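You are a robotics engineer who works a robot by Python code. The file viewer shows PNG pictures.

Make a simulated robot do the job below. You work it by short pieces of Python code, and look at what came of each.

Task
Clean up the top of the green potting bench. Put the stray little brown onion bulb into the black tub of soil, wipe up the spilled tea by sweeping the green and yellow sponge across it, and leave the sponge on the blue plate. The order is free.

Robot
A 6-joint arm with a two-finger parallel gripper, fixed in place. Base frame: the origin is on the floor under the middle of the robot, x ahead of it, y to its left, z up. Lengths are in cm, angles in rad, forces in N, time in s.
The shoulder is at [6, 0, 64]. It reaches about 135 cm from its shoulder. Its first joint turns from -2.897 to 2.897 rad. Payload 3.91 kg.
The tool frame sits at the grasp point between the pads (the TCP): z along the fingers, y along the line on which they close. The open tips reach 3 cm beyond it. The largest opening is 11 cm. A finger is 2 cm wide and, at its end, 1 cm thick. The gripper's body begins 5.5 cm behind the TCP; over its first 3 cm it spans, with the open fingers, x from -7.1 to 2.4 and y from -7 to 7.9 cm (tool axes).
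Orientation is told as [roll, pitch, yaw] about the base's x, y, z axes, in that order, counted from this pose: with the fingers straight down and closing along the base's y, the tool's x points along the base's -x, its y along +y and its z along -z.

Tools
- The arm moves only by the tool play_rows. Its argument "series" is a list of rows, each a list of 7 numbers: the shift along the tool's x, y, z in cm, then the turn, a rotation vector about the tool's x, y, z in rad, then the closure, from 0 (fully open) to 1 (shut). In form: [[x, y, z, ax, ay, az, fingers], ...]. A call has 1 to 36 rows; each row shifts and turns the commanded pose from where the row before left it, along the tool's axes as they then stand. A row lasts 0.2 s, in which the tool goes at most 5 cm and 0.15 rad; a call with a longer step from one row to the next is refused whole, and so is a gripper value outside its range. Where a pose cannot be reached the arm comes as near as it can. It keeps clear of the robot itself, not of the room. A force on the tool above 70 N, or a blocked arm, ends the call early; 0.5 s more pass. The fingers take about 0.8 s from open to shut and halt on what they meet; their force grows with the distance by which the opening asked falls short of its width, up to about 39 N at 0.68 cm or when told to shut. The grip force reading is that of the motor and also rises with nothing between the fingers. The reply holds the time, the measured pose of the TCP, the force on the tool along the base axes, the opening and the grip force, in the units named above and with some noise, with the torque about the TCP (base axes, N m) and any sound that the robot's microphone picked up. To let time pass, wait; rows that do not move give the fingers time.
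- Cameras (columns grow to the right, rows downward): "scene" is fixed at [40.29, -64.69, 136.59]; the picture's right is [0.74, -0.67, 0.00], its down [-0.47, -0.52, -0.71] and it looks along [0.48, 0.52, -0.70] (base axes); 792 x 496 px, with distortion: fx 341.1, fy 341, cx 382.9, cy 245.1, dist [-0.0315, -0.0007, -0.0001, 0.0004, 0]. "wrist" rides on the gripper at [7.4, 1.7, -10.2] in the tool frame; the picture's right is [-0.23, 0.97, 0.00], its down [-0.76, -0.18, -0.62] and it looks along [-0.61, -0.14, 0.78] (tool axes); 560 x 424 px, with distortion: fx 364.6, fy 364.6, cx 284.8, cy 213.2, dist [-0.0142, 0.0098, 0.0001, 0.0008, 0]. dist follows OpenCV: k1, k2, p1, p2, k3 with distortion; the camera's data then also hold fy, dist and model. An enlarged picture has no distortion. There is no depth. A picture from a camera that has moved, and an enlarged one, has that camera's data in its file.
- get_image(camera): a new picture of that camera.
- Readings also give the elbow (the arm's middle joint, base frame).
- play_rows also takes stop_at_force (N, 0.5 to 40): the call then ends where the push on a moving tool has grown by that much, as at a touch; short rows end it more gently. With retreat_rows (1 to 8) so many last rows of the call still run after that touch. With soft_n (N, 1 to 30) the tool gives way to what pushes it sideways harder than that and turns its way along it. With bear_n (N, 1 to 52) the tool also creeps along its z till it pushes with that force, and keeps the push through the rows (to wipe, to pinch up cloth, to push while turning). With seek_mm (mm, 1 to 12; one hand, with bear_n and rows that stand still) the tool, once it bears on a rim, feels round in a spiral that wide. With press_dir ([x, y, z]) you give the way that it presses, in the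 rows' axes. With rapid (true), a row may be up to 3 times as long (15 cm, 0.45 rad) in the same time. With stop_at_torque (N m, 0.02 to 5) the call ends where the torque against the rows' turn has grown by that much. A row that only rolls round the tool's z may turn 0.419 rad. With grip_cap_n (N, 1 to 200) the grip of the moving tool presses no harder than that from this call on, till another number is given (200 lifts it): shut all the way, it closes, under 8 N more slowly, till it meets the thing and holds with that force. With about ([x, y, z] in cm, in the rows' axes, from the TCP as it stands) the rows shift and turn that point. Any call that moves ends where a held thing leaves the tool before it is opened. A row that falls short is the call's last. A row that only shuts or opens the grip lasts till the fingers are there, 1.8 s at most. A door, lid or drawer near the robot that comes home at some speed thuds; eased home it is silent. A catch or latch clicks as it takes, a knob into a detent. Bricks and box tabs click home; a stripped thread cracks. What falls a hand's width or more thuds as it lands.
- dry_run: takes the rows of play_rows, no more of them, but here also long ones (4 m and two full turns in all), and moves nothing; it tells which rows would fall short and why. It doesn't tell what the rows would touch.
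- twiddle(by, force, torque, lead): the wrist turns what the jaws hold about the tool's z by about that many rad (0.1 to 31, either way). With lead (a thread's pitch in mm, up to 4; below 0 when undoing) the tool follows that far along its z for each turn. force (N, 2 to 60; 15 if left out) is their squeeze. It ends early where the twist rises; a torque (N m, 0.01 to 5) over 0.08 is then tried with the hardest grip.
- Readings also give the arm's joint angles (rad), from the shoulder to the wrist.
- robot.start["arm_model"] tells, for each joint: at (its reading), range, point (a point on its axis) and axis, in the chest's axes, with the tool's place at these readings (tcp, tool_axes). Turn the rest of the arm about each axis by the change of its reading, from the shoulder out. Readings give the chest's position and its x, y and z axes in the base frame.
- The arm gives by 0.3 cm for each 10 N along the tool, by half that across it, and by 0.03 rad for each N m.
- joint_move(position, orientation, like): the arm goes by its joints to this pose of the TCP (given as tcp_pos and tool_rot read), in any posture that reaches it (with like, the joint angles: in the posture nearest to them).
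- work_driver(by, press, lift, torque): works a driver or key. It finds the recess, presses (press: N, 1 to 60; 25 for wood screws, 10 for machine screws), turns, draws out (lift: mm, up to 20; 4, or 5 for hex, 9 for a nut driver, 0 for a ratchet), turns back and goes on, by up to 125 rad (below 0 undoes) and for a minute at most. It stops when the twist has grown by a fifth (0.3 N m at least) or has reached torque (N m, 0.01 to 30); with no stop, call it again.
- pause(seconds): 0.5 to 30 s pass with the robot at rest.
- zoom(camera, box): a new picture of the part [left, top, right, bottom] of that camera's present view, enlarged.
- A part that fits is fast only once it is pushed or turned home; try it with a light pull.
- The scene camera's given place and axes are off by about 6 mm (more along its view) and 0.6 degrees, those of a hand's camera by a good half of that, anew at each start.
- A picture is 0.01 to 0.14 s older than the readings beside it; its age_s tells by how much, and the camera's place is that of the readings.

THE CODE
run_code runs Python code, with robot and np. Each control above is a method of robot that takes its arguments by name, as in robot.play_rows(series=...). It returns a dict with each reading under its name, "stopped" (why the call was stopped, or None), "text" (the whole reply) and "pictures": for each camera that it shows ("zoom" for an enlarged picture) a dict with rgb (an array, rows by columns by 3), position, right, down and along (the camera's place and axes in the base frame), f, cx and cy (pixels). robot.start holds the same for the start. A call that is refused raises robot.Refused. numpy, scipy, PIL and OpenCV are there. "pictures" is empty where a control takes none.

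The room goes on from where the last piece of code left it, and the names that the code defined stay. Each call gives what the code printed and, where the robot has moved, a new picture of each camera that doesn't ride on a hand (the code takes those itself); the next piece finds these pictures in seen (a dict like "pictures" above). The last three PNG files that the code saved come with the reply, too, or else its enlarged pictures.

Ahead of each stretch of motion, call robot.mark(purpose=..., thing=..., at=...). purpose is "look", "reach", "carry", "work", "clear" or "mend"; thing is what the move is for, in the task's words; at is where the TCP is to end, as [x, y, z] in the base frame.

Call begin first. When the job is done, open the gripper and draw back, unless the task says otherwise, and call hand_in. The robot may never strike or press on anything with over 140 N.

Request:
begin()

```text
The code runs in /workdir/runs/start0.
time: 0.0
tcp_pos: [62.95, 13.11, 109.48]
tool_rot: [0.003, -0.001, 0.003]
contact_force: [0.2, 0.4, -0.6]
ft_torque: [-0.01, 0.01, 0.01]
gripper_width: 11.01
grasp_force: 0.2
joint angles: [-0.253, -0.014, 0.0, 1.55, -0.01, 1.604, 0.251]
elbow: [9.8, 0.96, 123.31]
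chest position: [6.15, -0.61, 64.14]
chest axes: [[1.0, -0.0002, -0.0029], [0.0002, 0.9999, 0.0118], [0.0029, -0.0118, 0.9999]]
at 0 s; pictures: scene
```

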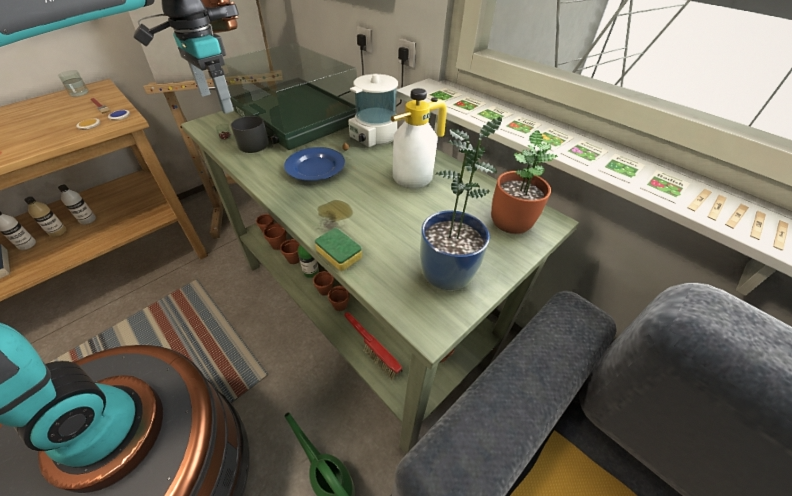

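```python
from PIL import Image
print(robot.start.keys())
print(robot.start['arm_model'])
def save(p,name):
    Image.fromarray(np.asarray(p['rgb']).astype(np.uint8)).save(name)
z1=robot.zoom(camera='scene',box=[190,80,390,205])['pictures']['zoom']; save(z1,'z1.png')
z2=robot.zoom(camera='scene',box=[260,175,420,275])['pictures']['zoom']; save(z2,'z2.png')
w0=robot.get_image(camera='wrist')['pictures']['wrist']; save(w0,'w0.png')
for p in (z1,z2,w0): print({k:v for k,v in p.items() if k!='rgb'}, p['rgb'].shape)
```

```text
dict_keys(['stopped', 'text', 'time', 'tcp_pos', 'tool_rot', 'contact_force', 'ft_torque', 'gripper_width', 'grasp_force', 'joint angles', 'elbow', 'chest position', 'chest axes', 'pictures', 'arm_model'])
{'at': [-0.25237, -0.01361, 0.0, 1.5495, -0.0096, 1.60343, 0.2508], 'range': [[-2.86234, 2.86234], [-1.46608, 2.05949], [0.0, 0.0], [0.03491, 2.56563], [-2.86234, 2.86234], [-2.00713, 2.00713], [-3.00197, 3.00197]], 'point': [[-0.14, 0.58, -15.13], [-0.18, 0.75, -0.14], [-0.47, 0.9, 17.65], [3.34, 2.41, 59.2], [20.12, 6.8, 64.42], [56.12, 16.1, 65.71], [56.18, 15.96, 58.71]], 'axis': [[0.0029, -0.0118, -0.9999], [-0.2496, 0.9683, -0.0122], [0.0, 0.0, 0.0], [-0.2496, 0.9683, -0.0122], [0.9676, 0.2499, 0.0346], [-0.2493, 0.9682, -0.0218], [0.0074, -0.0206, -0.9998]], 'slides': [False, False, False, False, False, False, False], 'tcp': [56.28, 15.68, 45.22], 'tool_axes': [[-1.0, -0.0013, -0.0074], [-0.0012, 0.9998, -0.0206], [0.0074, -0.0206, -0.9998]]}
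{'position': array([ 40.29, -64.69, 136.59]), 'right': array([ 0.7382, -0.6746,  0.    ]), 'down': array([-0.4743, -0.5191, -0.711 ]), 'along': array([ 0.4796,  0.5249, -0.7031]), 'f': 1325.5, 'cx': 764.2, 'cy': 653.9, 'age_s': 0.102} (498, 792, 3)
{'position': array([ 40.29, -64.69, 136.59]), 'right': array([ 0.7382, -0.6746,  0.    ]), 'down': array([-0.4743, -0.5191, -0.711 ]), 'along': array([ 0.4796,  0.5249, -0.7031]), 'f': 1680.8, 'cx': 609.0, 'cy': 348.6, 'age_s': 0.102} (498, 792, 3)
{'position': array([ 55.34,  14.81, 119.71]), 'right': array([0.2273, 0.9739, 0.0023]), 'down': array([ 0.7606, -0.179 ,  0.6241]), 'along': array([ 0.6083, -0.1401, -0.7813]), 'f': 364.6, 'cx': 284.8, 'cy': 213.2, 'fy': 364.6, 'dist': array([-0.0142,  0.0098,  0.0001,  0.0008,  0.    ]), 'model': 'radial', 'age_s': 0.023} (424, 560, 3)
at 0 s; pictures: z1.png, z2.png, w0.png
```

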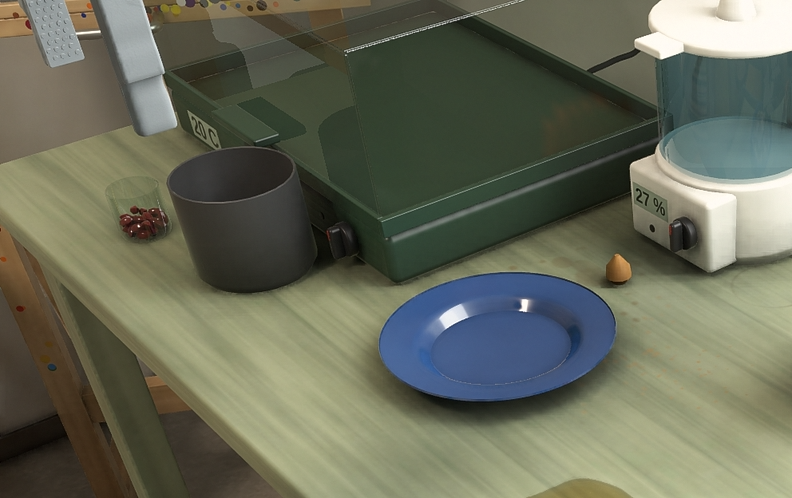

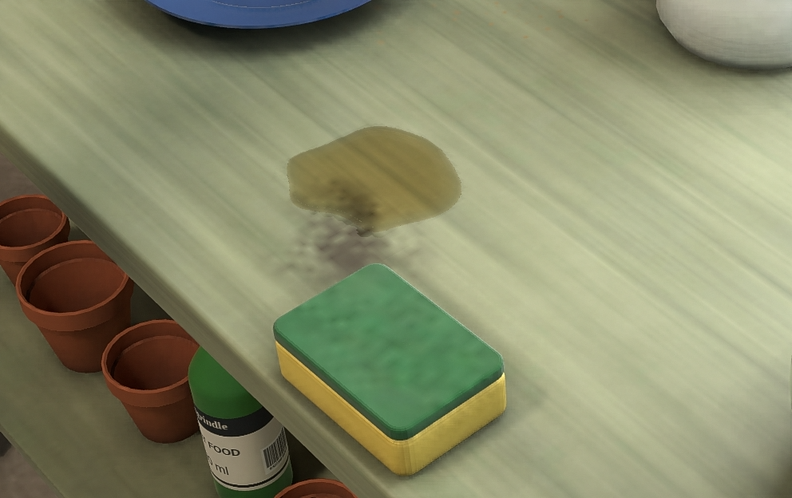

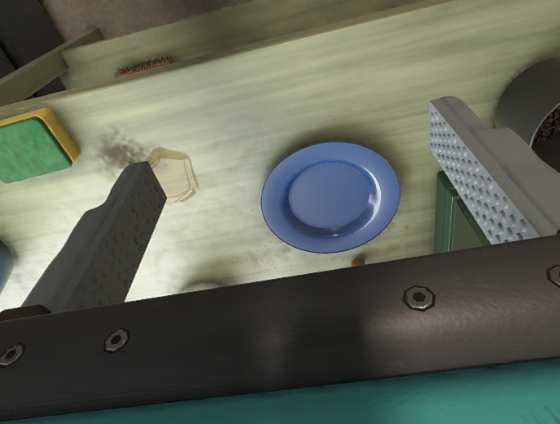

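```python
import cv2
s0=robot.start['pictures']['scene']
def ray(p,u,v):
    f=p['f']; fy=p.get('fy',f)
    if 'dist' in p and p['dist'] is not None:
        K=np.array([[f,0,p['cx']],[0,fy,p['cy']],[0,0,1.]])
        x,y=cv2.undistortPoints(np.array([[[u,v]]],float),K,np.array(p['dist'],float))[0,0]
    else: x,y=(u-p['cx'])/f,(v-p['cy'])/fy
    d=np.array(p['along'])+x*np.array(p['right'])+y*np.array(p['down'])
    return np.array(p['position'],float),d/np.linalg.norm(d)
def onz(p,u,v,z):
    o,d=ray(p,u,v); return o+d*(z-o[2])/d[2]
def tri(*obs):
    A=np.zeros((3,3));b=np.zeros(3);R=[]
    for p,u,v in obs:
        o,d=ray(p,u,v);M=np.eye(3)-np.outer(d,d);A+=M;b+=M@o;R.append((o,M))
    X=np.linalg.solve(A,b)
    return X.round(2),[round(float(np.linalg.norm(M@(X-o))),2) for o,M in R]
def proj(p,X):
    d=np.array(X,float)-np.array(p['position']); z=d@np.array(p['along'])
    x=d@np.array(p['right'])/z;y=d@np.array(p['down'])/z
    if 'dist' in p:
        k1,k2,p1,p2,k3=p['dist'];r=x*x+y*y;c=1+k1*r+k2*r*r
        x,y=x*c+2*p1*x*y+p2*(r+2*x*x),y*c+p1*(r+2*y*y)+2*p2*x*y
    return np.array([p['cx']+p['f']*x,p['cy']+p.get('fy',p['f'])*y])
def zoom(cam,box,name):
    p=robot.zoom(camera=cam,box=box)['pictures']['zoom']; save(p,name); return p
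wz1=zoom('wrist',[0,80,210,240],'wz1.png')
wz2=zoom('wrist',[240,120,450,280],'wz2.png')
wz3=zoom('wrist',[400,30,560,260],'wz3.png')
print(tri((z1,619,268),(w0,358,262)))
print(tri((z1,498,336),(w0,331,197)))
```

```text
(array([97.72, 16.55, 82.06]), [1.07, 1.07])
(array([84.33, 14.35, 82.42]), [0.94, 0.94])
at 0 s; pictures: wz1.png, wz2.png, wz3.png
```

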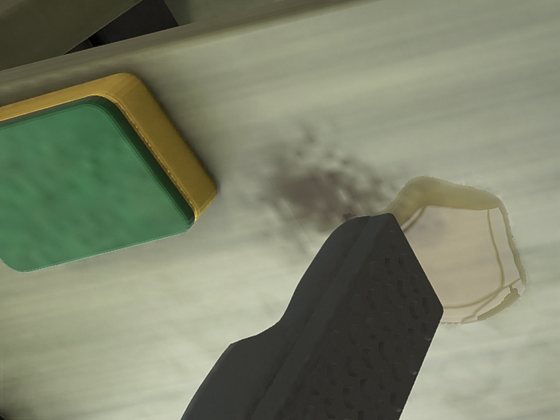

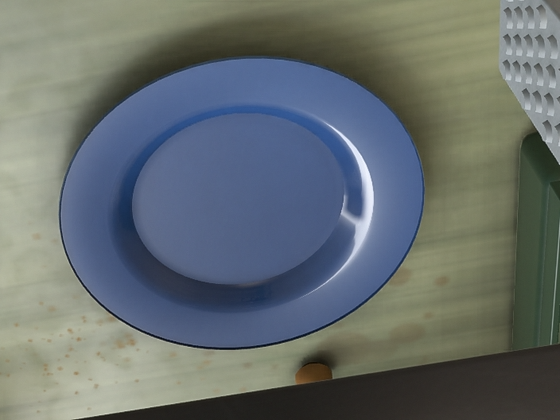

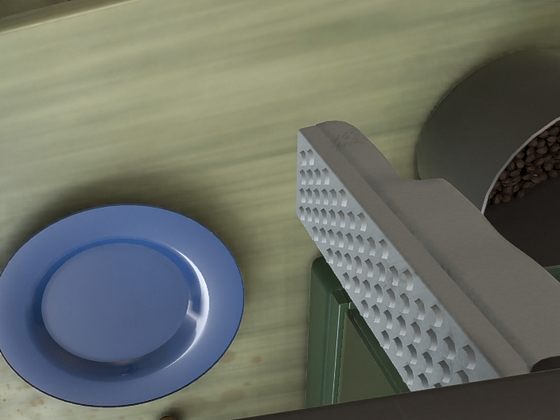

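```python
z3=zoom('scene',[290,105,422,188],'z3.png')
z4=zoom('scene',[120,0,320,125],'z4.png')
z5=zoom('scene',[200,30,480,205],'z5.png')
print('sponge top near-left', tri((z2,274,325),(wz1,105,98)))
print('sponge top far-left', tri((z2,376,264),(wz1,190,229)))
print('sponge bottom near-left', tri((z2,280,372),(wz1,133,75)))
for z in (78,79,80,81,82):
    print(z,'tea',onz(z2,374,178,z).round(1),onz(w0,172,176,z).round(1),'bulb',onz(z1,618,278,z).round(1),onz(wz2,314,372,z).round(1),'plate',onz(z1,501,347,z).round(1),onz(wz2,238,198,z).round(1))
    print('  edge',onz(s0,181,125,z).round(1),onz(s0,433,362,z).round(1),onz(s0,578,223,z).round(1),onz(w0,0,108,z).round(1),onz(w0,450,3,z).round(1))
```

```text
sponge top near-left (array([ 65.49, -14.02,  83.79]), [0.58, 0.58])
sponge top far-left (array([ 71.42, -14.06,  84.02]), [0.41, 0.41])
sponge bottom near-left (array([ 65.39, -14.24,  81.15]), [0.41, 0.41])
78 tea [79.7 -2.3 78. ] [78.  -6.1 78. ] bulb [102.5  22.5  78. ] [100.5  16.7  78. ] plate [88.5 20.1 78. ] [86.1 14.1 78. ]
  edge [67.1 81.1 78. ] [ 66.6 -49.4  78. ] [123.9 -49.6  78. ] [ 64.4 -22.1  78. ] [65.2 29.7 78. ]
79 tea [79.  -3.4 79. ] [77.5 -5.6 79. ] bulb [101.5  21.   79. ] [99.4 16.7 79. ] plate [87.7 18.6 79. ] [85.4 14.2 79. ]
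  edge [66.6 78.6 79. ] [ 66.1 -49.7  79. ] [122.5 -49.9  79. ] [ 64.1 -21.3  79. ] [65.  29.3 79. ]
80 tea [78.4 -4.4 80. ] [76.9 -5.1 80. ] bulb [100.4  19.6  80. ] [98.3 16.6 80. ] plate [86.8 17.2 80. ] [84.6 14.2 80. ]
  edge [66.2 76.2 80. ] [ 65.7 -50.   80. ] [121.1 -50.1  80. ] [ 63.9 -20.4  80. ] [64.8 28.9 80. ]
81 tea [77.7 -5.5 81. ] [76.4 -4.6 81. ] bulb [99.3 18.1 81. ] [97.3 16.6 81. ] plate [86.  15.7 81. ] [83.9 14.2 81. ]
  edge [65.7 73.7 81. ] [ 65.2 -50.2  81. ] [119.6 -50.4  81. ] [ 63.7 -19.5  81. ] [64.5 28.6 81. ]
82 tea [77.  -6.6 82. ] [75.9 -4.1 82. ] bulb [98.3 16.6 82. ] [96.2 16.5 82. ] plate [85.2 14.3 82. ] [83.2 14.2 82. ]
  edge [65.3 71.2 82. ] [ 64.8 -50.5  82. ] [118.2 -50.6  82. ] [ 63.5 -18.6  82. ] [64.3 28.2 82. ]
at 0 s; pictures: z3.png, z4.png, z5.png
```

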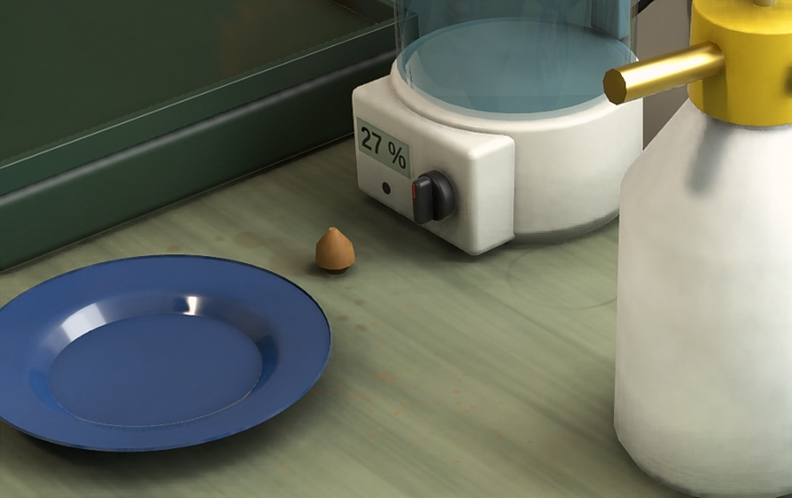

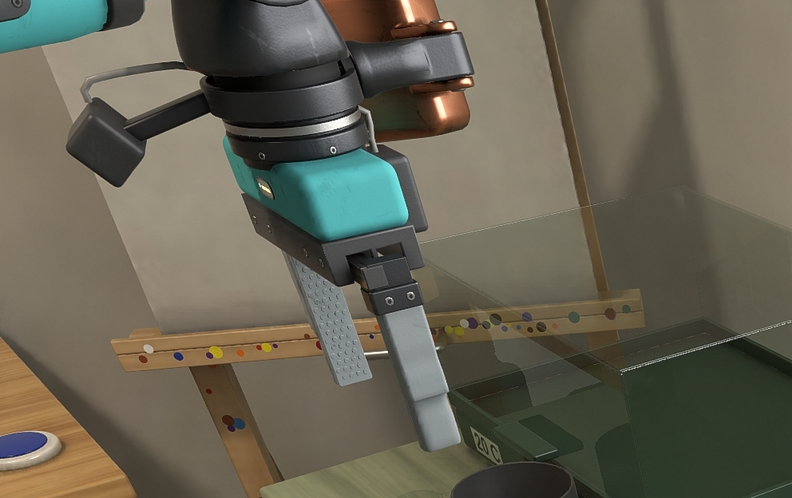

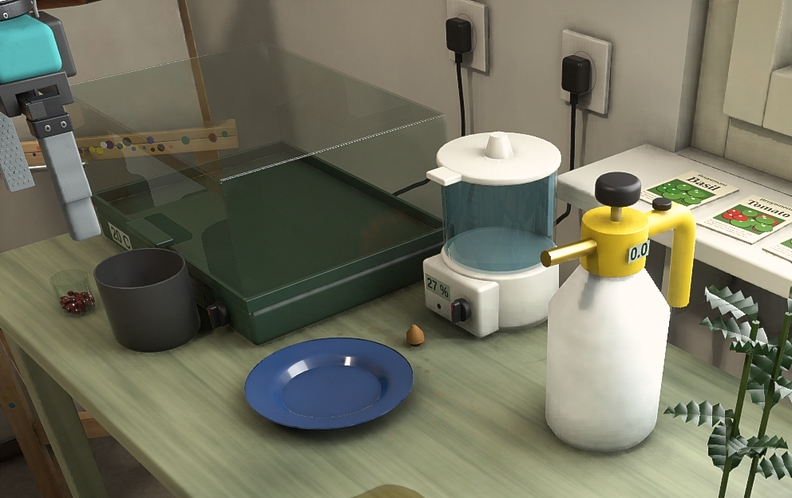

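```python
from scipy.spatial.transform import Rotation as Rot
R0=np.diag([-1.,1,-1])
def Rof(rpy): return Rot.from_euler('xyz',rpy).as_matrix()@R0
st=robot.start
P=np.array(st['tcp_pos']);R=Rof(st['tool_rot'])
for t in ([1,5.5,3],[-1,5.5,3],[1,-6.5,3],[-1,-6.5,3],[1,-5.5,3],[-1,-5.5,3]):
    X=P+R@np.array(t); print(t,proj(z4,X).round(1),proj(w0,X).round(1),proj(wz3,X).round(1),proj(wz1,X).round(1))
zt=81
def height(p,u,v,xy):
    o,d=ray(p,u,v); t=((np.array(xy)-o[:2])@d[:2])/(d[:2]@d[:2]); return (o+t*d).round(1)
print('prop near corner',onz(z5,252,345,zt),'far',onz(z5,425,279,zt))
c=onz(z5,252,345,zt); print('glass top',height(z5,221,181,c[:2]))
h=height(z5,221,181,c[:2])[2]
print(onz(z5,444,115,h),onz(z5,282,45,h),onz(z5,80,84,h))
print('humid panel',onz(z3,358,190,zt),onz(z3,475,256,zt),onz(z3,514,238,zt))
c=onz(z3,475,256,zt); print(height(z3,477,150,c[:2]))
print('knob',onz(z3,420,198,85))
print('humid base',onz(z5,500,305,zt), height(z5,499,135,onz(z5,500,305,zt)[:2]))
print('humid spout',onz(z5,432,175,101))
print('sprayer base',onz(z5,600,410,zt),height(z5,618,180,onz(z5,600,410,zt)[:2]))
print('nozzle',onz(z5,546,257,103),onz(z5,595,246,103))
print('tub base',onz(z1,255,258,zt),onz(z1,250,293,zt))
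for z in (89,90,91,92): print('tub rim',z,[onz(z1,*q,z).round(1) for q in ((231,177),(167,183),(296,170))], onz(wz3,484,210,z).round(1),onz(wz3,560,118,z).round(1))
print('bulb',onz(z3,335,270,zt),height(z3,333,227,onz(z3,335,270,zt)[:2]), 40/z3['f']*np.linalg.norm(onz(z3,335,270,zt)-z3['position']))
print('plant',onz(s0,450,272,zt))
```

```text
[1, 5.5, 3] [345.2 406.3] [421.3 110.1] [283.  146.6] [1108.1   80.3]
[-1, 5.5, 3] [378.1 397.3] [421.5 155.3] [283.2 229. ] [1108.4  198.4]
[1, -6.5, 3] [432.6 471.6] [132.7 172.1] [-243.3  259.4] [353.6 242.1]
[-1, -6.5, 3] [467.3 460.9] [153.6 208.1] [-205.   325.1] [408.6 336.3]
[1, -5.5, 3] [424.8 465.7] [154.2 167.4] [-204.  251.] [410. 230.]
[-1, -5.5, 3] [459.3 455.2] [173.7 204.1] [-168.2  317.9] [461.3 325.9]
prop near corner [84.81320051 30.27756003 81.        ] far [110.31186465  29.98199268  81.        ]
glass top [85.3 30.1 99.6]
[115.18135692  30.42242509  99.6       ] [117.20963609  69.01588379  99.6       ] [88.47112842 71.03068976 99.6       ]
humid panel [105.61023145  23.87897288  81.        ] [105.6061443   13.51512421  81.        ] [108.53066152  13.57314514  81.        ]
[105.8  13.3  87.1]
knob [102.79301567  14.56926419  85.        ]
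humid base [112.76728685  18.09853624  81.        ] [112.9  18.  100.9]
humid spout [ 99.93482626  13.5018919  101.        ]
sprayer base [104.95578127  -6.74247585  81.        ] [105.1  -6.9 104.8]
nozzle [ 92.31717271 -11.02864009 103.        ] [ 96.75308607 -12.25992696 103.        ]
tub base [78.54168986 41.68921406 81.        ] [75.46199843 36.551609   81.        ]
tub rim 89 [array([77.9, 39.9, 89. ]), array([73.6, 42.3, 89. ]), array([82.4, 37.5, 89. ])] [76.6 33.8 89. ] [72.2 36.4 89. ]
tub rim 90 [array([77.1, 37.7, 90. ]), array([72.9, 40.1, 90. ]), array([81.5, 35.4, 90. ])] [75.9 33.2 90. ] [71.7 35.7 90. ]
tub rim 91 [array([76.3, 35.5, 91. ]), array([72.2, 37.8, 91. ]), array([80.6, 33.2, 91. ])] [75.2 32.5 91. ] [71.1 35.  91. ]
tub rim 92 [array([75.5, 33.3, 92. ]), array([71.5, 35.6, 92. ]), array([79.7, 31.1, 92. ])] [74.5 31.9 92. ] [70.6 34.3 92. ]
bulb [98.96205297 17.51047082 81.        ] [99.  17.5 83.5] 2.280973887808433
plant [ 83.30596089 -38.98884057  81.        ]
at 0 s; pictures: none, as the robot has not moved
```

```python
def ony_tool(p,u,v,y):
    o,d=ray(p,u,v); o=R.T@(o-P); d=R.T@d; return (o+d*(y-o[1])/d[1]).round(2)
print(ony_tool(wz3,300,127,5.5),ony_tool(wz3,298,218,5.5),ony_tool(wz1,392,213,-5.5),ony_tool(wz1,443,315,-5.5))
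print(ony_tool(z4,338,386,5.5),ony_tool(z4,372,377,5.5),ony_tool(z4,425,452,-6.3),ony_tool(z4,461,442,-6.3))
z6=zoom('scene',[205,100,305,163],'z6.png')
z7=zoom('scene',[290,190,400,275],'z7.png')
z8=zoom('scene',[380,80,620,300],'z8.png')
```

```text
[1.87 5.5  1.9 ] [-0.12  5.5   1.95] [ 1.47 -5.5   2.75] [-0.47 -5.5   2.62]
[0.99 5.5  1.81] [-1.05  5.5   1.81] [ 1.   -6.3   1.97] [-1.04 -6.3   2.01]
at 0 s; pictures: z6.png, z7.png, z8.png
```

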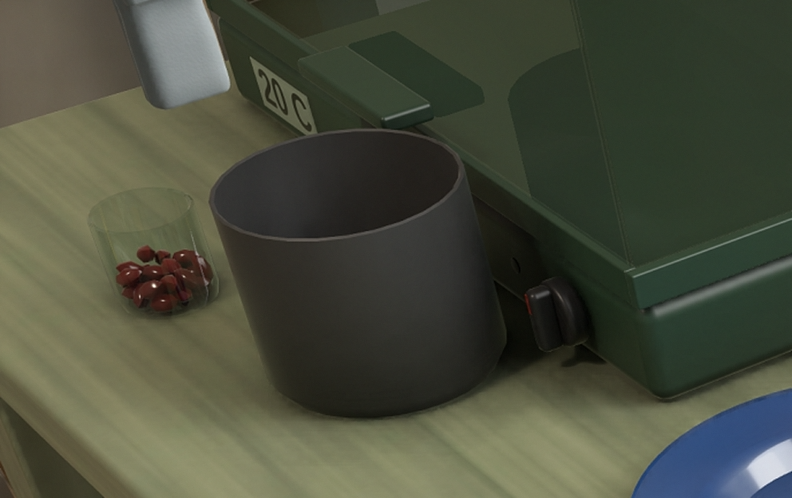

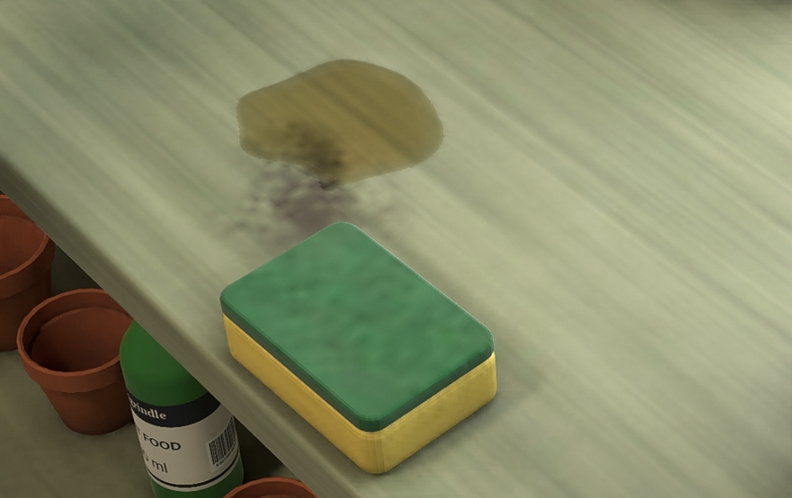

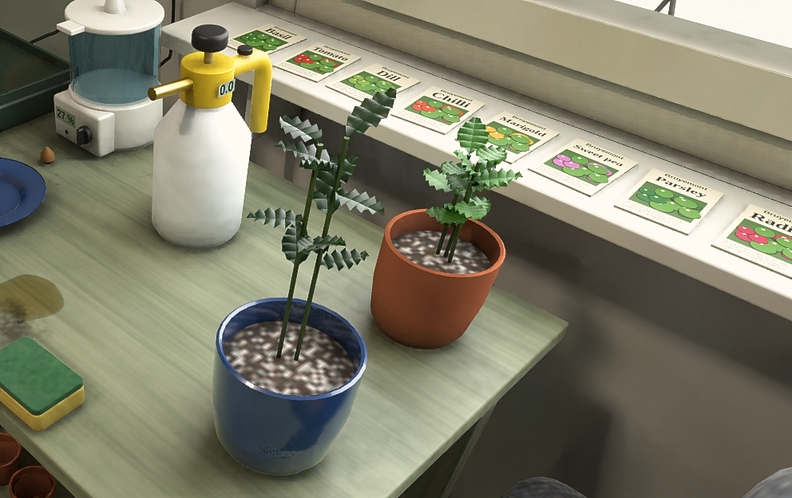

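```python
print('copper',[ony_tool(z4,*q,0) for q in ((468,128),(440,135),(472,78),(468,36),(365,130),(430,0))])
print('cam',[ony_tool(z4,*q,1.7) for q in ((67,148),(121,187),(145,150),(95,98),(82,80))])
print('body',[ony_tool(z4,*q,0) for q in ((427,225),(408,150))])
# plate outline
def outline(p,box=None):
    im=np.asarray(p['rgb']).astype(float)
    m=((im[...,2]-im[...,1])>-2)&(im[...,2]-im[...,0]>4)
    m=cv2.morphologyEx(m.astype(np.uint8),cv2.MORPH_CLOSE,np.ones((3,3)))
    cs,_=cv2.findContours(m,cv2.RETR_EXTERNAL,cv2.CHAIN_APPROX_NONE)
    cs=[c for c in cs if cv2.pointPolygonTest(c,box,False)>0]
    return max(cs,key=cv2.contourArea)[:,0,:].astype(float)
c1=outline(z1,(500,340));c2=outline(wz2,(240,200))
def draw(p,pts,name,col=(255,0,0)):
    im=np.asarray(p['rgb']).astype(np.uint8).copy()
    for q in pts: cv2.circle(im,(int(round(q[0])),int(round(q[1]))),1,col,-1)
    Image.fromarray(im).save(name)
draw(z1,c1[::10],'a.png');draw(wz2,c2[::10],'b.png')
wz4=zoom('wrist',[0,90,125,190],'wz4.png')
```

```text
copper [array([ -8.57,   0.  , -10.74]), array([ -6.98,   0.  , -10.64]), array([ -9.48,   0.  , -12.86]), array([ -9.83,   0.  , -14.63]), array([ -3.25,   0.  , -11.41]), array([ -8.35,   0.  , -16.27])]
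cam [array([  9.69,   1.7 , -12.27]), array([  8.23,   1.7 , -10.44]), array([  6.58,   1.7 , -11.72]), array([  7.7 ,   1.7 , -13.97]), array([  7.91,   1.7 , -14.69])]
body [array([-4.93,  0.  , -6.75]), array([ -5.1 ,   0.  , -10.24])]
at 0 s; pictures: a.png, b.png, wz4.png
```

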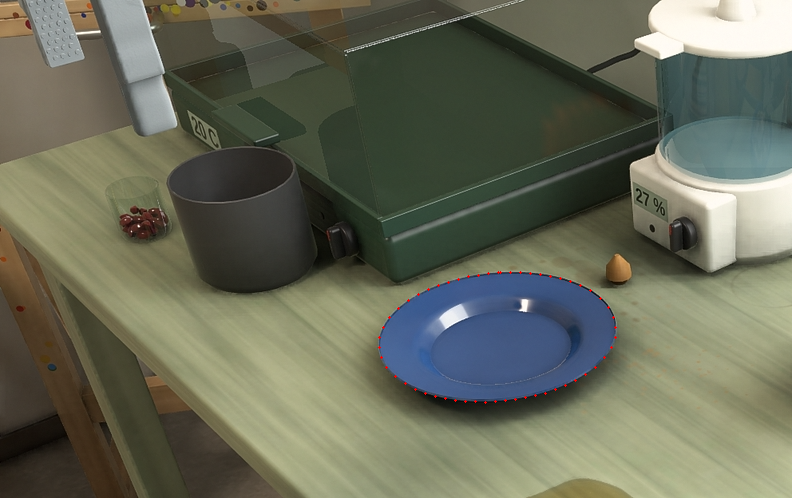

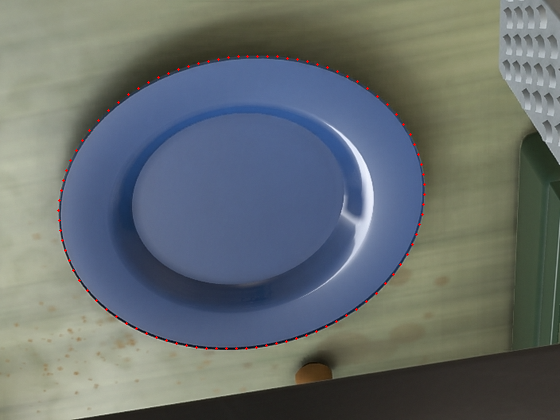

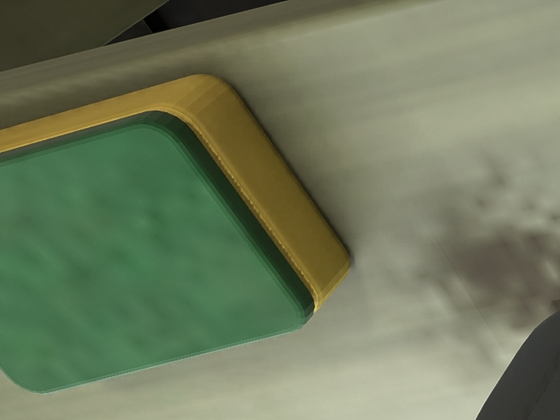

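```python
from scipy.optimize import least_squares
def corr(p,d):
    # d: dpos in camera axes (cm), drot in camera axes (rad)
    C=np.stack([p['right'],p['down'],p['along']],1).astype(float)
    q=dict(p); q['position']=np.array(p['position'])+C@d[:3]
    C2=C@Rot.from_rotvec(d[3:6]).as_matrix()
    q['right'],q['down'],q['along']=C2.T; return q
names=dict(tip=2.0,zt=81,px=84,py=14,pz=83,pr=9,sx=68.5,sy=-19,sa=0,sL=10,sW=7,sm=83.2,stp=84,tx=76,ty=38,tz=90,tr=5.2)
def unpack(x): return x[:6],x[6:12],dict(zip(names,x[12:]))
def spl(g,p,pts,z,ax,sg):
    out=[]
    for q in pts:
        X=onz(p,*q,z)[:2]-[g['sx'],g['sy']]
        c,s=np.cos(g['sa']),np.sin(g['sa']); l=np.array([c*X[0]+s*X[1],-s*X[0]+c*X[1]])
        out.append((l[ax]-sg*(g['sW'] if ax==0 else g['sL'])/2)/0.12)
    return out
P0=P.copy();Rs=R.copy()
def res0(x):
    ds,dw,g=unpack(x); r=[]
    r+=list(ds[:3]/[.45,.45,.7])+list(ds[3:]/0.007)+list(dw[:3]/[.25,.25,.4])+list(dw[3:]/0.005)
    S=lambda p:corr(p,ds); W=lambda p:corr(p,dw)
    T=lambda t:P0+Rs@np.array(t)
    for p,q,t,sg in ((S(z4),(338,386),(1,5.5),3),(S(z4),(372,377),(-1,5.5),3),(W(wz3),(300,127),(1,5.5),4),(W(wz3),(298,218),(-1,5.5),4),(W(wz1),(392,213),(1,-5.5),6),(W(wz1),(443,315),(-1,-5.5),6)):
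        r+=list((proj(p,T([*t,g['tip']]))-q)/sg)
    for p,c in ((S(z1),c1[::35]),(W(wz2),c2[::55])):
        r+=[(np.linalg.norm(onz(p,*q,g['pz'])[:2]-[g['px'],g['py']])-g['pr'])/0.2 for q in c]
    a=S(z7);b=W(wz4)
    r+=spl(g,a,[(226,317),(358,427)],g['sm'],0,-1)+spl(g,a,[(388,428),(490,355)],g['sm'],1,-1)
    r+=spl(g,a,[(232,358),(362,469)],g['zt']+.1,0,-1)+spl(g,a,[(390,468),(492,398)],g['zt']+.1,1,-1)
    r+=spl(g,a,[(226,286),(330,226)],g['stp']-.1,1,1)+spl(g,a,[(355,227),(488,328)],g['stp']-.1,0,1)
    r+=spl(g,b,[(0,153),(150,111)],g['sm'],0,-1)+spl(g,b,[(0,130),(185,76)],g['zt']+.1,0,-1)
    r+=spl(g,b,[(200,130),(310,290)],g['sm'],1,1)+spl(g,b,[(235,90),(348,255)],g['zt']+.1,1,1)+spl(g,b,[(50,392),(295,329)],g['stp']-.1,0,1)
    for p,c in ((S(z6),[(209,200),(465,168),(350,128),(310,241),(400,225),(250,234),(270,147),(430,138)]),(W(wz3),[(483,210),(560,117),(510,158)])):
        r+=[(np.linalg.norm(onz(p,*q,g['tz'])[:2]-[g['tx'],g['ty']])-g['tr'])/0.15 for q in c]
    return r
x0=np.r_[np.zeros(12),list(names.values())]
sol=least_squares(lambda x:np.array(res0(x)),x0,x_scale='jac')
ds,dw,g=unpack(sol.x); sd=np.sqrt(np.diag(np.linalg.inv(sol.jac.T@sol.jac)))
print(sol.cost,len(sol.fun),ds.round(3),dw.round(3)); print({k:(round(v,2),round(s,2)) for (k,v),s in zip(g.items(),sd[12:])}); print(sol.fun.round(1))
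tea_px=[(238,100),(240,145),(290,165),(330,187),(420,165),(443,130),(410,80),(345,59),(300,73)]
print(np.array([onz(corr(z7,ds),*q,g['zt']) for q in tea_px]).round(1))
print(np.array([onz(corr(wz1,dw),*q,g['zt']) for q in [(420,177),(495,195),(526,285),(500,315),(445,324),(390,208)]]).round(1))
print(onz(corr(z3,ds),335,257,g['zt']+.9),onz(corr(wz2,dw),314,377,g['zt']+.9))
```

```text
9.553214304758818 91 [-0.052 -0.26   0.069 -0.013  0.002 -0.002] [-0.032  0.215  0.605 -0.004  0.002  0.   ]
{'tip': (np.float64(2.81), np.float64(0.3)), 'zt': (np.float64(80.26), np.float64(0.58)), 'px': (np.float64(84.93), np.float64(0.25)), 'py': (np.float64(13.99), np.float64(0.17)), 'pz': (np.float64(82.08), np.float64(0.44)), 'pr': (np.float64(8.94), np.float64(0.07)), 'sx': (np.float64(68.86), np.float64(0.17)), 'sy': (np.float64(-18.82), np.float64(0.24)), 'sa': (np.float64(0.03), np.float64(0.01)), 'sL': (np.float64(9.24), np.float64(0.52)), 'sW': (np.float64(6.32), np.float64(0.28)), 'sm': (np.float64(82.6), np.float64(0.55)), 'stp': (np.float64(83.44), np.float64(0.47)), 'tx': (np.float64(77.56), np.float64(0.24)), 'ty': (np.float64(38.9), np.float64(0.37)), 'tz': (np.float64(88.16), np.float64(0.47)), 'tr': (np.float64(4.96), np.float64(0.07))}
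[-0.1 -0.6  0.1 -1.9  0.3 -0.3 -0.1  0.9  1.5 -0.8  0.3  0.1  0.1 -0.4
 -0.2 -0.4 -0.5  0.3 -0.3 -0.4  0.1  0.2  0.8  0.1  0.8  0.9  0.5 -0.
 -0.5 -0.3  0.3  0.3  0.4  0.8  0.5  0.1 -0.5 -0.3 -0.1  0.4 -0.  -0.3
  0.  -0.1 -0.1 -0.4 -0.2 -0.3 -0.2 -0.2 -0.2 -0.  -0.2 -0.4 -0.3 -0.2
 -0.  -0.1  0.1  0.6 -0.6  0.7 -0.5 -0.2  0.  -0.1  0.5 -0.4 -0.3  0.2
  0.1  0.3 -0.2 -0.2  1.  -0.4 -0.  -0.6  0.1  0.1  0.1  0.1  0.8  0.
  0.2 -0.3 -0.4 -0.6 -0.2  0.1  0.2]
[[ 74.9  -1.8  80.3]
 [ 73.2  -4.4  80.3]
 [ 74.   -7.   80.3]
 [ 74.4  -9.3  80.3]
 [ 78.1 -10.7  80.3]
 [ 80.3  -9.6  80.3]
 [ 81.4  -5.9  80.3]
 [ 80.2  -2.7  80.3]
 [ 78.1  -2.1  80.3]]
[[73.1 -4.9 80.3]
 [74.8 -1.9 80.3]
 [79.9 -2.4 80.3]
 [81.4 -4.4 80.3]
 [81.3 -7.4 80.3]
 [74.3 -7.  80.3]]
[98.08610276 16.11650345 81.16193113] [97.99245855 16.42040871 81.16193113]
at 0 s; pictures: none, as the robot has not moved
```

```python
from scipy.interpolate import PchipInterpolator, CubicSpline
from scipy.spatial.transform import Slerp
last=robot.start
def pose(r=None):
    r=r or last; return np.array(r['tcp_pos'],float),Rof(r['tool_rot'])
def show(r):
    print({k:r.get(k) for k in ('stopped','time','tcp_pos','tool_rot','contact_force','ft_torque','gripper_width','grasp_force')})
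    for l in r['text'].split('\n'):
        if not l.startswith(('time','tcp_pos','tool_rot','contact_force','ft_torque','gripper_width','grasp_force','chest','elbow')): print('  ',l)
def torows(P,R,poses,grips):
    rows=[]
    for (p,r),gp in zip(poses,grips):
        rows.append([*map(float,R.T@(p-P)),*map(float,Rot.from_matrix(R.T@r).as_rotvec()),float(gp)]);P,R=p,r
    return rows
def plan(wps,start=None,v=4.0,w=0.13,blend=4.0,ramp=2.5):
    # wps: [(pos,R)], corners rounded, eased start and end
    P,R=start or pose()
    ps=np.array([P]+[np.array(a,float) for a,_ in wps]); rs=Rot.from_matrix([R]+[b for _,b in wps])
    rv=(rs*rs[0].inv()).as_rotvec()
    seg=[max(np.linalg.norm(ps[i+1]-ps[i])/v,(rs[i+1]*rs[i].inv()).magnitude()/w,1e-3) for i in range(len(wps))]
    T=np.r_[0,np.cumsum(seg)]; Q=np.c_[ps,rv]
    def lin(t): return np.array([np.interp(t,T,Q[:,k]) for k in range(6)])
    def at(t):
        for i in range(1,len(T)-1):
            b=min(blend/v,seg[i-1]/2,seg[i]/2)
            if abs(t-T[i])<b:
                u=(t-T[i]+b)/(2*b); return (1-u)**2*lin(T[i]-b)+2*u*(1-u)*Q[i]+u*u*lin(T[i]+b)
        return lin(t)
    n=int(np.ceil(T[-1]+ramp)); k=np.arange(n)+.5
    sp=np.minimum(1,np.minimum(k,n-k)/ramp); ts=np.cumsum(sp)/sp.sum()*T[-1]
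    out=[at(t) for t in ts]
    return (P,R),[(q[:3],Rot.from_rotvec(q[3:]).as_matrix()@R) for q in out]
def go(wps,grip,g0=None,extra=(),start=None,v=4.0,w=0.13,blend=4.0,dry=False,**kw):
    global last
    (P,R),ps=plan(wps,start,v,w,blend)
    gs=np.linspace(grip if g0 is None else g0,grip,len(ps)+1)[1:]
    rows=torows(P,R,ps,gs)+[list(e) for e in extra]
    if dry: print(len(rows),robot.dry_run(series=rows)['text']); return
    last=robot.play_rows(series=rows,**kw); show(last); return last
Rsp=Rof([0,0,np.pi/2+0.03])
go([([68.9,-18.8,92.5],Rsp)],0,dry=True)
robot.mark(purpose='reach',thing='green and yellow sponge',at=[68.9,-18.8,92.5])
r1=go([([68.9,-18.8,92.5],Rsp)],0)
w1=robot.get_image(camera='wrist')['pictures']['wrist'];save(w1,'w1.png')
z9=zoom('scene',[220,90,460,290],'z9.png')
```

```text
15 every row is in reach
{'stopped': None, 'time': 4.3, 'tcp_pos': [68.61, -18.7, 92.63], 'tool_rot': [-0.004, -0.005, 1.602], 'contact_force': [-1.1, 0.0, 0.3], 'ft_torque': [-0.01, -0.01, 0.06], 'gripper_width': 11.01, 'grasp_force': 0.1}
   joint angles: [0.271, 0.098, 0.0, 1.724, -0.009, 1.311, -1.869]
   joints allow a turn about the tool's z of: [4.887, -1.047]
at 4 s; pictures: scene, w1.png, z9.png
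```

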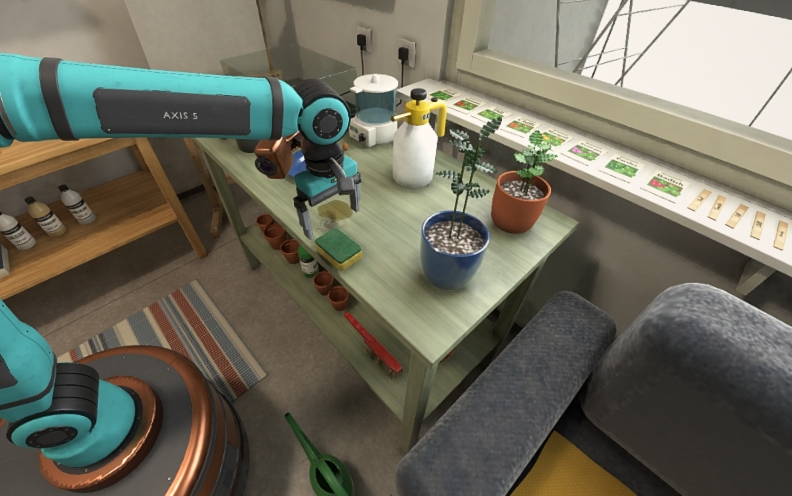

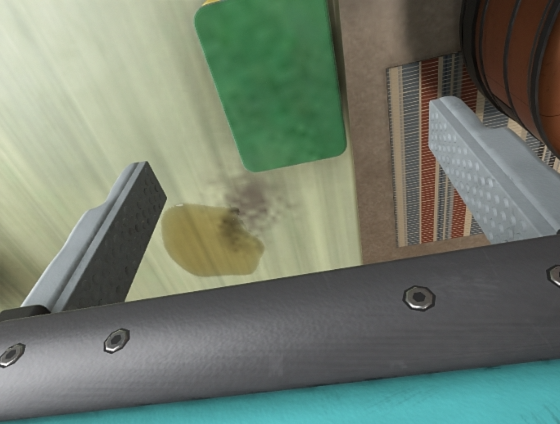

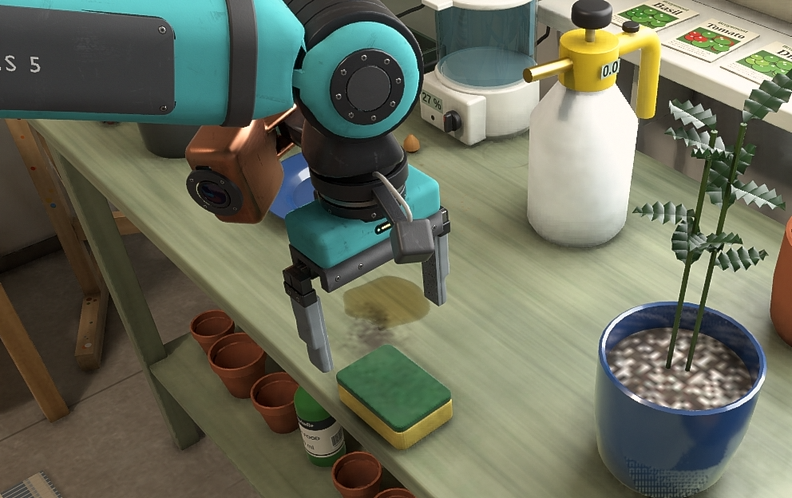

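```python
P1,R1=pose(r1)
def teamask(p,seed):
    im=cv2.GaussianBlur(np.asarray(p['rgb']).astype(np.float32),(0,0),1.0)
    return im
def tea_outline(p,seed,thr):
    im=cv2.GaussianBlur(np.asarray(p['rgb']).astype(np.float32),(0,0),1.0)
    m=((im[...,0]-im[...,2])/(im[...,0]+1)>thr).astype(np.uint8)
    cs,_=cv2.findContours(m,cv2.RETR_LIST,cv2.CHAIN_APPROX_NONE)
    cs=[c for c in cs if cv2.pointPolygonTest(c,seed,False)>0]
    return min(cs,key=cv2.contourArea)[:,0,:].astype(float)
t7=tea_outline(z7,(380,120),0.37); t1=tea_outline(w1,(190,240),0.3)
draw(z7,t7[::8],'a.png');draw(w1,t1[::6],'b.png')
def cen(p,c,z):
    X=np.array([onz(p,*q,z)[:2] for q in c]).astype(np.float32); m=cv2.moments(X); return np.array([m['m10']/m['m00'],m['m01']/m['m00'],np.sqrt(abs(m['m00'])/np.pi)])
def res1(x):
    ds,dw,g=unpack(x); r=res0(x)
    b=corr(w1,dw)
    r+=spl(g,b,[(197,35),(238,160)],g['stp']-.15,0,1)+spl(g,b,[(258,171),(335,157)],g['stp']-.1,1,1)+spl(g,b,[(345,138),(328,10)],g['stp']-.15,0,-1)
    r+=list((cen(corr(z7,ds),t7[::16],g['zt'])-cen(b,t1[::9],g['zt']))/0.12)
    return r
sol=least_squares(lambda x:np.array(res1(x)),sol.x,x_scale='jac')
ds,dw,g=unpack(sol.x); sd=np.sqrt(np.diag(np.linalg.inv(sol.jac.T@sol.jac)))
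print(sol.cost,len(sol.fun),ds.round(3),dw.round(3)); print({k:(round(float(v),2),round(float(s),2)) for (k,v),s in zip(g.items(),sd[12:])}); print(sol.fun[-9:].round(1))
TEA=np.array([onz(corr(w1,dw),*q,g['zt']) for q in t1]);print(TEA.min(0),TEA.max(0))
def toolcam(p,P,R):
    q=dict(p);q['position']=R.T@(p['position']-P)
    for k in ('right','down','along'): q[k]=R.T@p[k]
    return q
A=toolcam(corr(z4,ds),P0,Rs);B=toolcam(corr(z9,ds),P1,R1)
for q in [(258,222),(190,200),(200,128),(283,180),(240,150),(215,192)]:
    print(q,[onz(B,*q,z)[:2].round(1) for z in (-6,-8,-10,-14,-18)])
for q in [(468,125),(440,135),(365,135),(430,0),(325,0)]:
    print(q,[onz(A,*q,z)[:2].round(1) for z in (-6,-8,-10,-14,-18)])
```

```text
12.360470824187752 100 [-0.093 -0.468  0.198 -0.013  0.003 -0.005] [-0.06   0.178  0.62  -0.007  0.005 -0.001]
{'tip': (2.8, 0.17), 'zt': (80.45, 0.15), 'px': (85.03, 0.14), 'py': (14.1, 0.14), 'pz': (82.14, 0.25), 'pr': (8.94, 0.05), 'sx': (69.05, 0.07), 'sy': (-18.68, 0.11), 'sa': (0.03, 0.01), 'sL': (9.38, 0.31), 'sW': (6.42, 0.15), 'sm': (82.77, 0.17), 'stp': (83.41, 0.32), 'tx': (77.62, 0.17), 'ty': (38.99, 0.33), 'tz': (88.16, 0.32), 'tr': (4.95, 0.06)}
[-0.4  1.1 -0.3  0.4  0.3 -0.1  0.4  0.2 -0.9]
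[ 73.3266858  -10.32680284  80.44803251] [81.32668121 -1.87113257 80.44803251]
(258, 222) [array([-8.7,  4.4]), array([-5.9,  5.7]), array([-3.1,  7. ]), array([2.4, 9.6]), array([ 7.9, 12.2])]
(190, 200) [array([-15.1,   6.8]), array([-12. ,   7.9]), array([-8.9,  9.1]), array([-2.7, 11.4]), array([ 3.4, 13.8])]
(200, 128) [array([-25. ,   0.2]), array([-21.4,   1.7]), array([-17.8,   3.2]), array([-10.5,   6.2]), array([-3.3,  9.2])]
(283, 180) [array([-12.4,  -0.4]), array([-9.5,  1.1]), array([-6.5,  2.7]), array([-0.6,  5.8]), array([5.3, 8.9])]
(240, 150) [array([-19.1,  -0.4]), array([-15.8,   1.1]), array([-12.5,   2.7]), array([-5.9,  5.8]), array([0.7, 8.9])]
(215, 192) [array([-14.8,   4.7]), array([-11.7,   5.9]), array([-8.6,  7.2]), array([-2.5,  9.8]), array([ 3.7, 12.3])]
(468, 125) [array([-15.5,  17.1]), array([-11.9,   8.3]), array([-8.4, -0.4]), array([ -1.3, -17.9]), array([  5.7, -35.4])]
(440, 135) [array([-13.1,  16. ]), array([-9.7,  7.3]), array([-6.4, -1.3]), array([  0.2, -18.6]), array([  6.8, -35.9])]
(365, 135) [array([-9.5, 19. ]), array([-6.5, 10.1]), array([-3.5,  1.2]), array([  2.4, -16.7]), array([  8.4, -34.6])]
(430, 0) [array([-31.8,  58.7]), array([-26.8,  46.1]), array([-21.7,  33.5]), array([-11.6,   8.2]), array([ -1.5, -17. ])]
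(325, 0) [array([-24.9,  64.5]), array([-20.5,  51.3]), array([-16.1,  38.2]), array([-7.2, 11.9]), array([  1.6, -14.4])]
at 4 s; pictures: a.png, b.png
```

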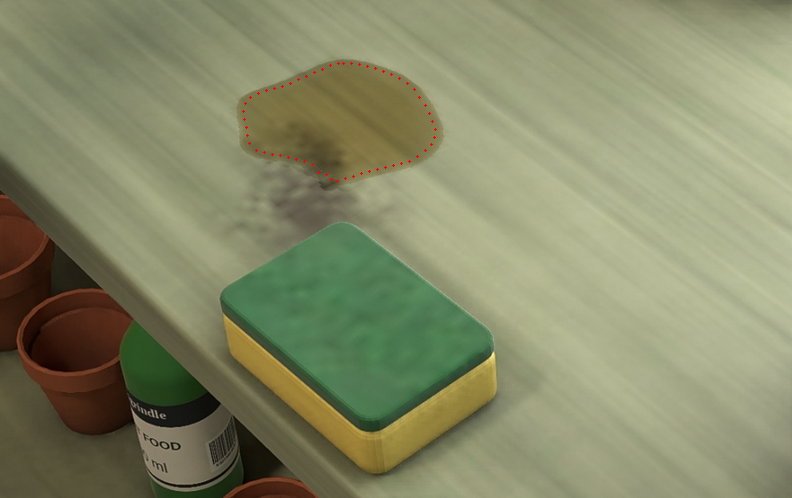

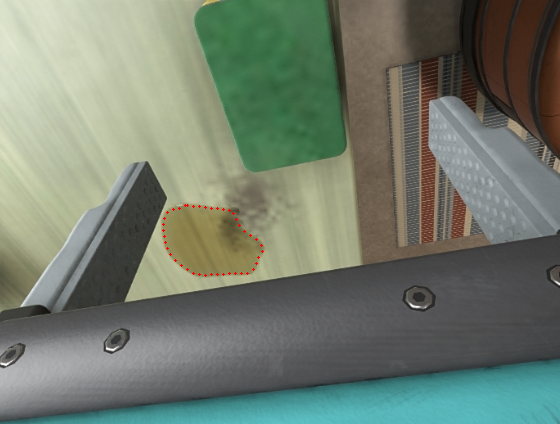

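```python
robot.mark(purpose='reach',thing='green and yellow sponge',at=[69.05,-18.7,84.05])
r2=go([([69.05,-18.7,84.05],Rsp)],0.15,g0=0,v=2.5,extra=[[0,0,0,0,0,0,1]],grip_cap_n=20)
w2=robot.get_image(camera='wrist')['pictures']['wrist'];save(w2,'w2.png')
z10=zoom('scene',[270,180,410,290],'z10.png')
```

```text
{'stopped': None, 'time': 9.5, 'tcp_pos': [69.28, -18.69, 83.99], 'tool_rot': [0.007, 0.007, 1.603], 'contact_force': [-1.0, -0.2, 2.9], 'ft_torque': [0.04, 0.02, -0.02], 'gripper_width': 3.07, 'grasp_force': 12.3}
   joint angles: [0.267, 0.143, 0.0, 1.831, -0.019, 1.168, -1.861]
   joints allow a turn about the tool's z of: [4.887, -1.047]
at 9 s; pictures: scene, w2.png, z10.png
```

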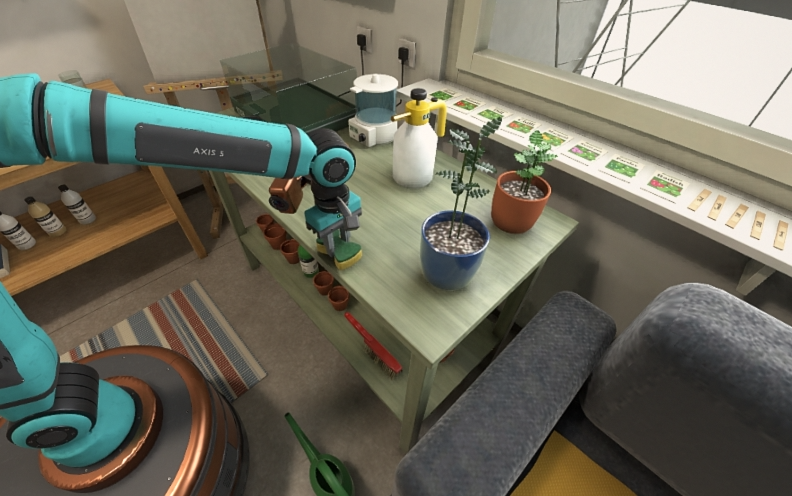

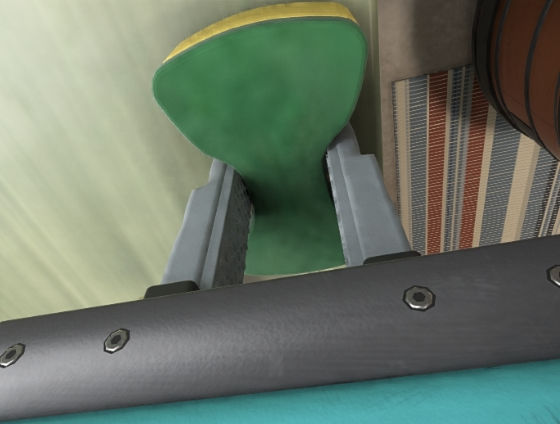

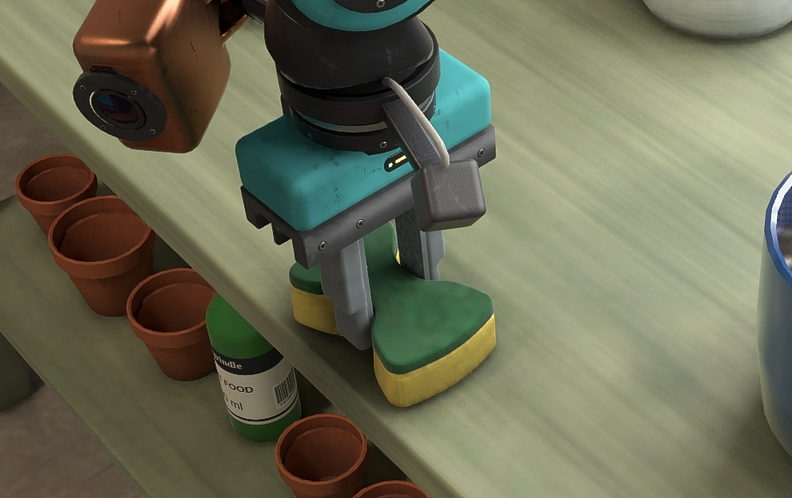

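```python
q=robot.get_image(camera='wrist');print(q['text']);print(q.keys())
w2=q['pictures']['wrist'];save(w2,'w2.png')
b=corr(w2,dw)
print([onz(b,*u,83.5).round(1) for u in ((153,85),(365,40),(260,20),(245,274),(345,265),(250,200),(328,185))])
```

```text
taken
dict_keys(['stopped', 'text', 'taken', 'pictures'])
[array([ 72.1, -22.7,  83.5]), array([ 66.2, -22.7,  83.5]), array([ 68.8, -23.7,  83.5]), array([ 71.6, -14.5,  83.5]), array([ 67.5, -14.2,  83.5]), array([ 70.4, -18.2,  83.5]), array([ 67.7, -18.3,  83.5])]
at 9 s; pictures: w2.png
```

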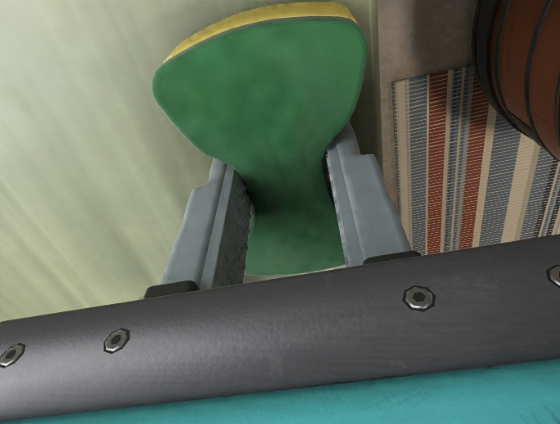

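```python
Rw=Rof([0,0,np.pi/2])
robot.mark(purpose='carry',thing='green and yellow sponge',at=[79.4,-16.5,83.9])
r3=go([([70,-18.6,86.0],Rsp),([79.2,-16.6,86.0],Rw),([79.4,-16.5,83.9],Rw)],1,v=2.5,blend=2,extra=[[0,0,0,0,0,0,1]]*2)
w3=robot.get_image(camera='wrist')['pictures']['wrist'];save(w3,'w3.png')
z11=zoom('scene',[290,170,430,280],'z11.png')
```

```text
{'stopped': None, 'time': 11.5, 'tcp_pos': [79.25, -16.64, 84.14], 'tool_rot': [-0.005, -0.002, 1.567], 'contact_force': [-0.9, -0.6, 1.7], 'ft_torque': [0.0, 0.01, -0.01], 'gripper_width': 2.51, 'grasp_force': 17.2}
   mean force: [-0.35, -0.57, 2.47]
   joint angles: [0.206, 0.29, 0.0, 1.634, -0.01, 1.21, -1.77]
   joints allow a turn about the tool's z of: [4.712, -1.222]
at 12 s; pictures: scene, w3.png, z11.png
```

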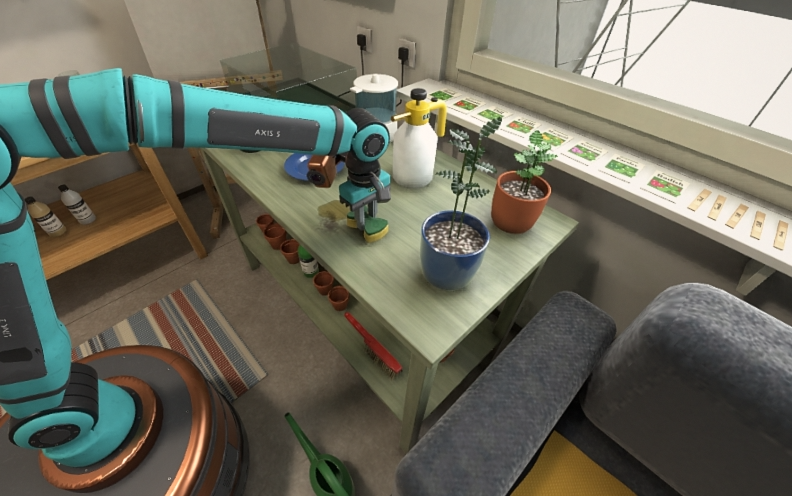

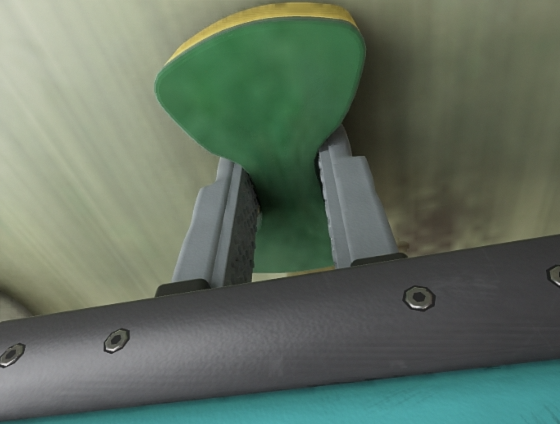

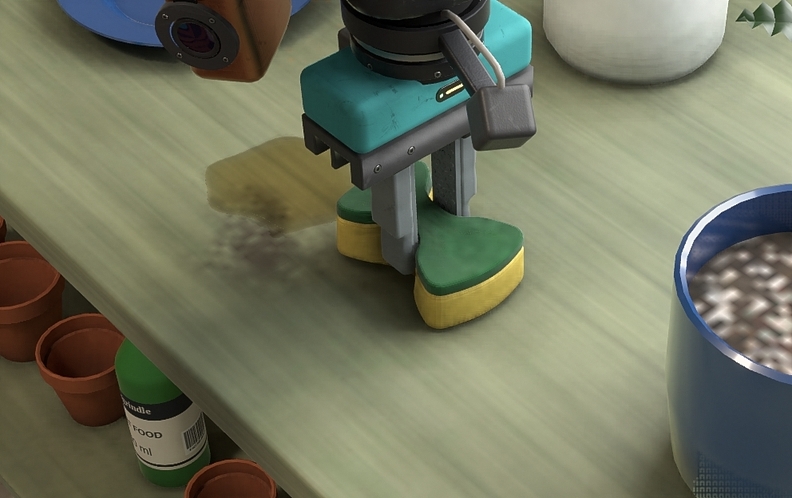

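```python
Pn,Rn=pose(); z=Pn[2]
robot.mark(purpose='work',thing='spilled tea',at=[75.1,-15,83.9])
r4=go([([79.4,-1.5,z],Rw),([75.1,-1.5,z],Rw),([75.1,-15,z],Rw)],0.70,start=(Pn,Rw),v=1.5,blend=2,bear_n=5)
w4=robot.get_image(camera='wrist')['pictures']['wrist'];save(w4,'w4.png')
z12=zoom('scene',[280,160,420,270],'z12.png')
```

```text
{'stopped': None, 'time': 17.0, 'tcp_pos': [75.06, -14.99, 84.0], 'tool_rot': [-0.006, -0.002, 1.564], 'contact_force': [0.5, 0.9, 1.3], 'ft_torque': [0.0, -0.01, 0.0], 'gripper_width': 3.48, 'grasp_force': 9.4}
   joint angles: [0.197, 0.218, 0.0, 1.735, -0.009, 1.176, -1.758]
   joints allow a turn about the tool's z of: [4.712, -1.222]
at 17 s; pictures: scene, w4.png, z12.png
```

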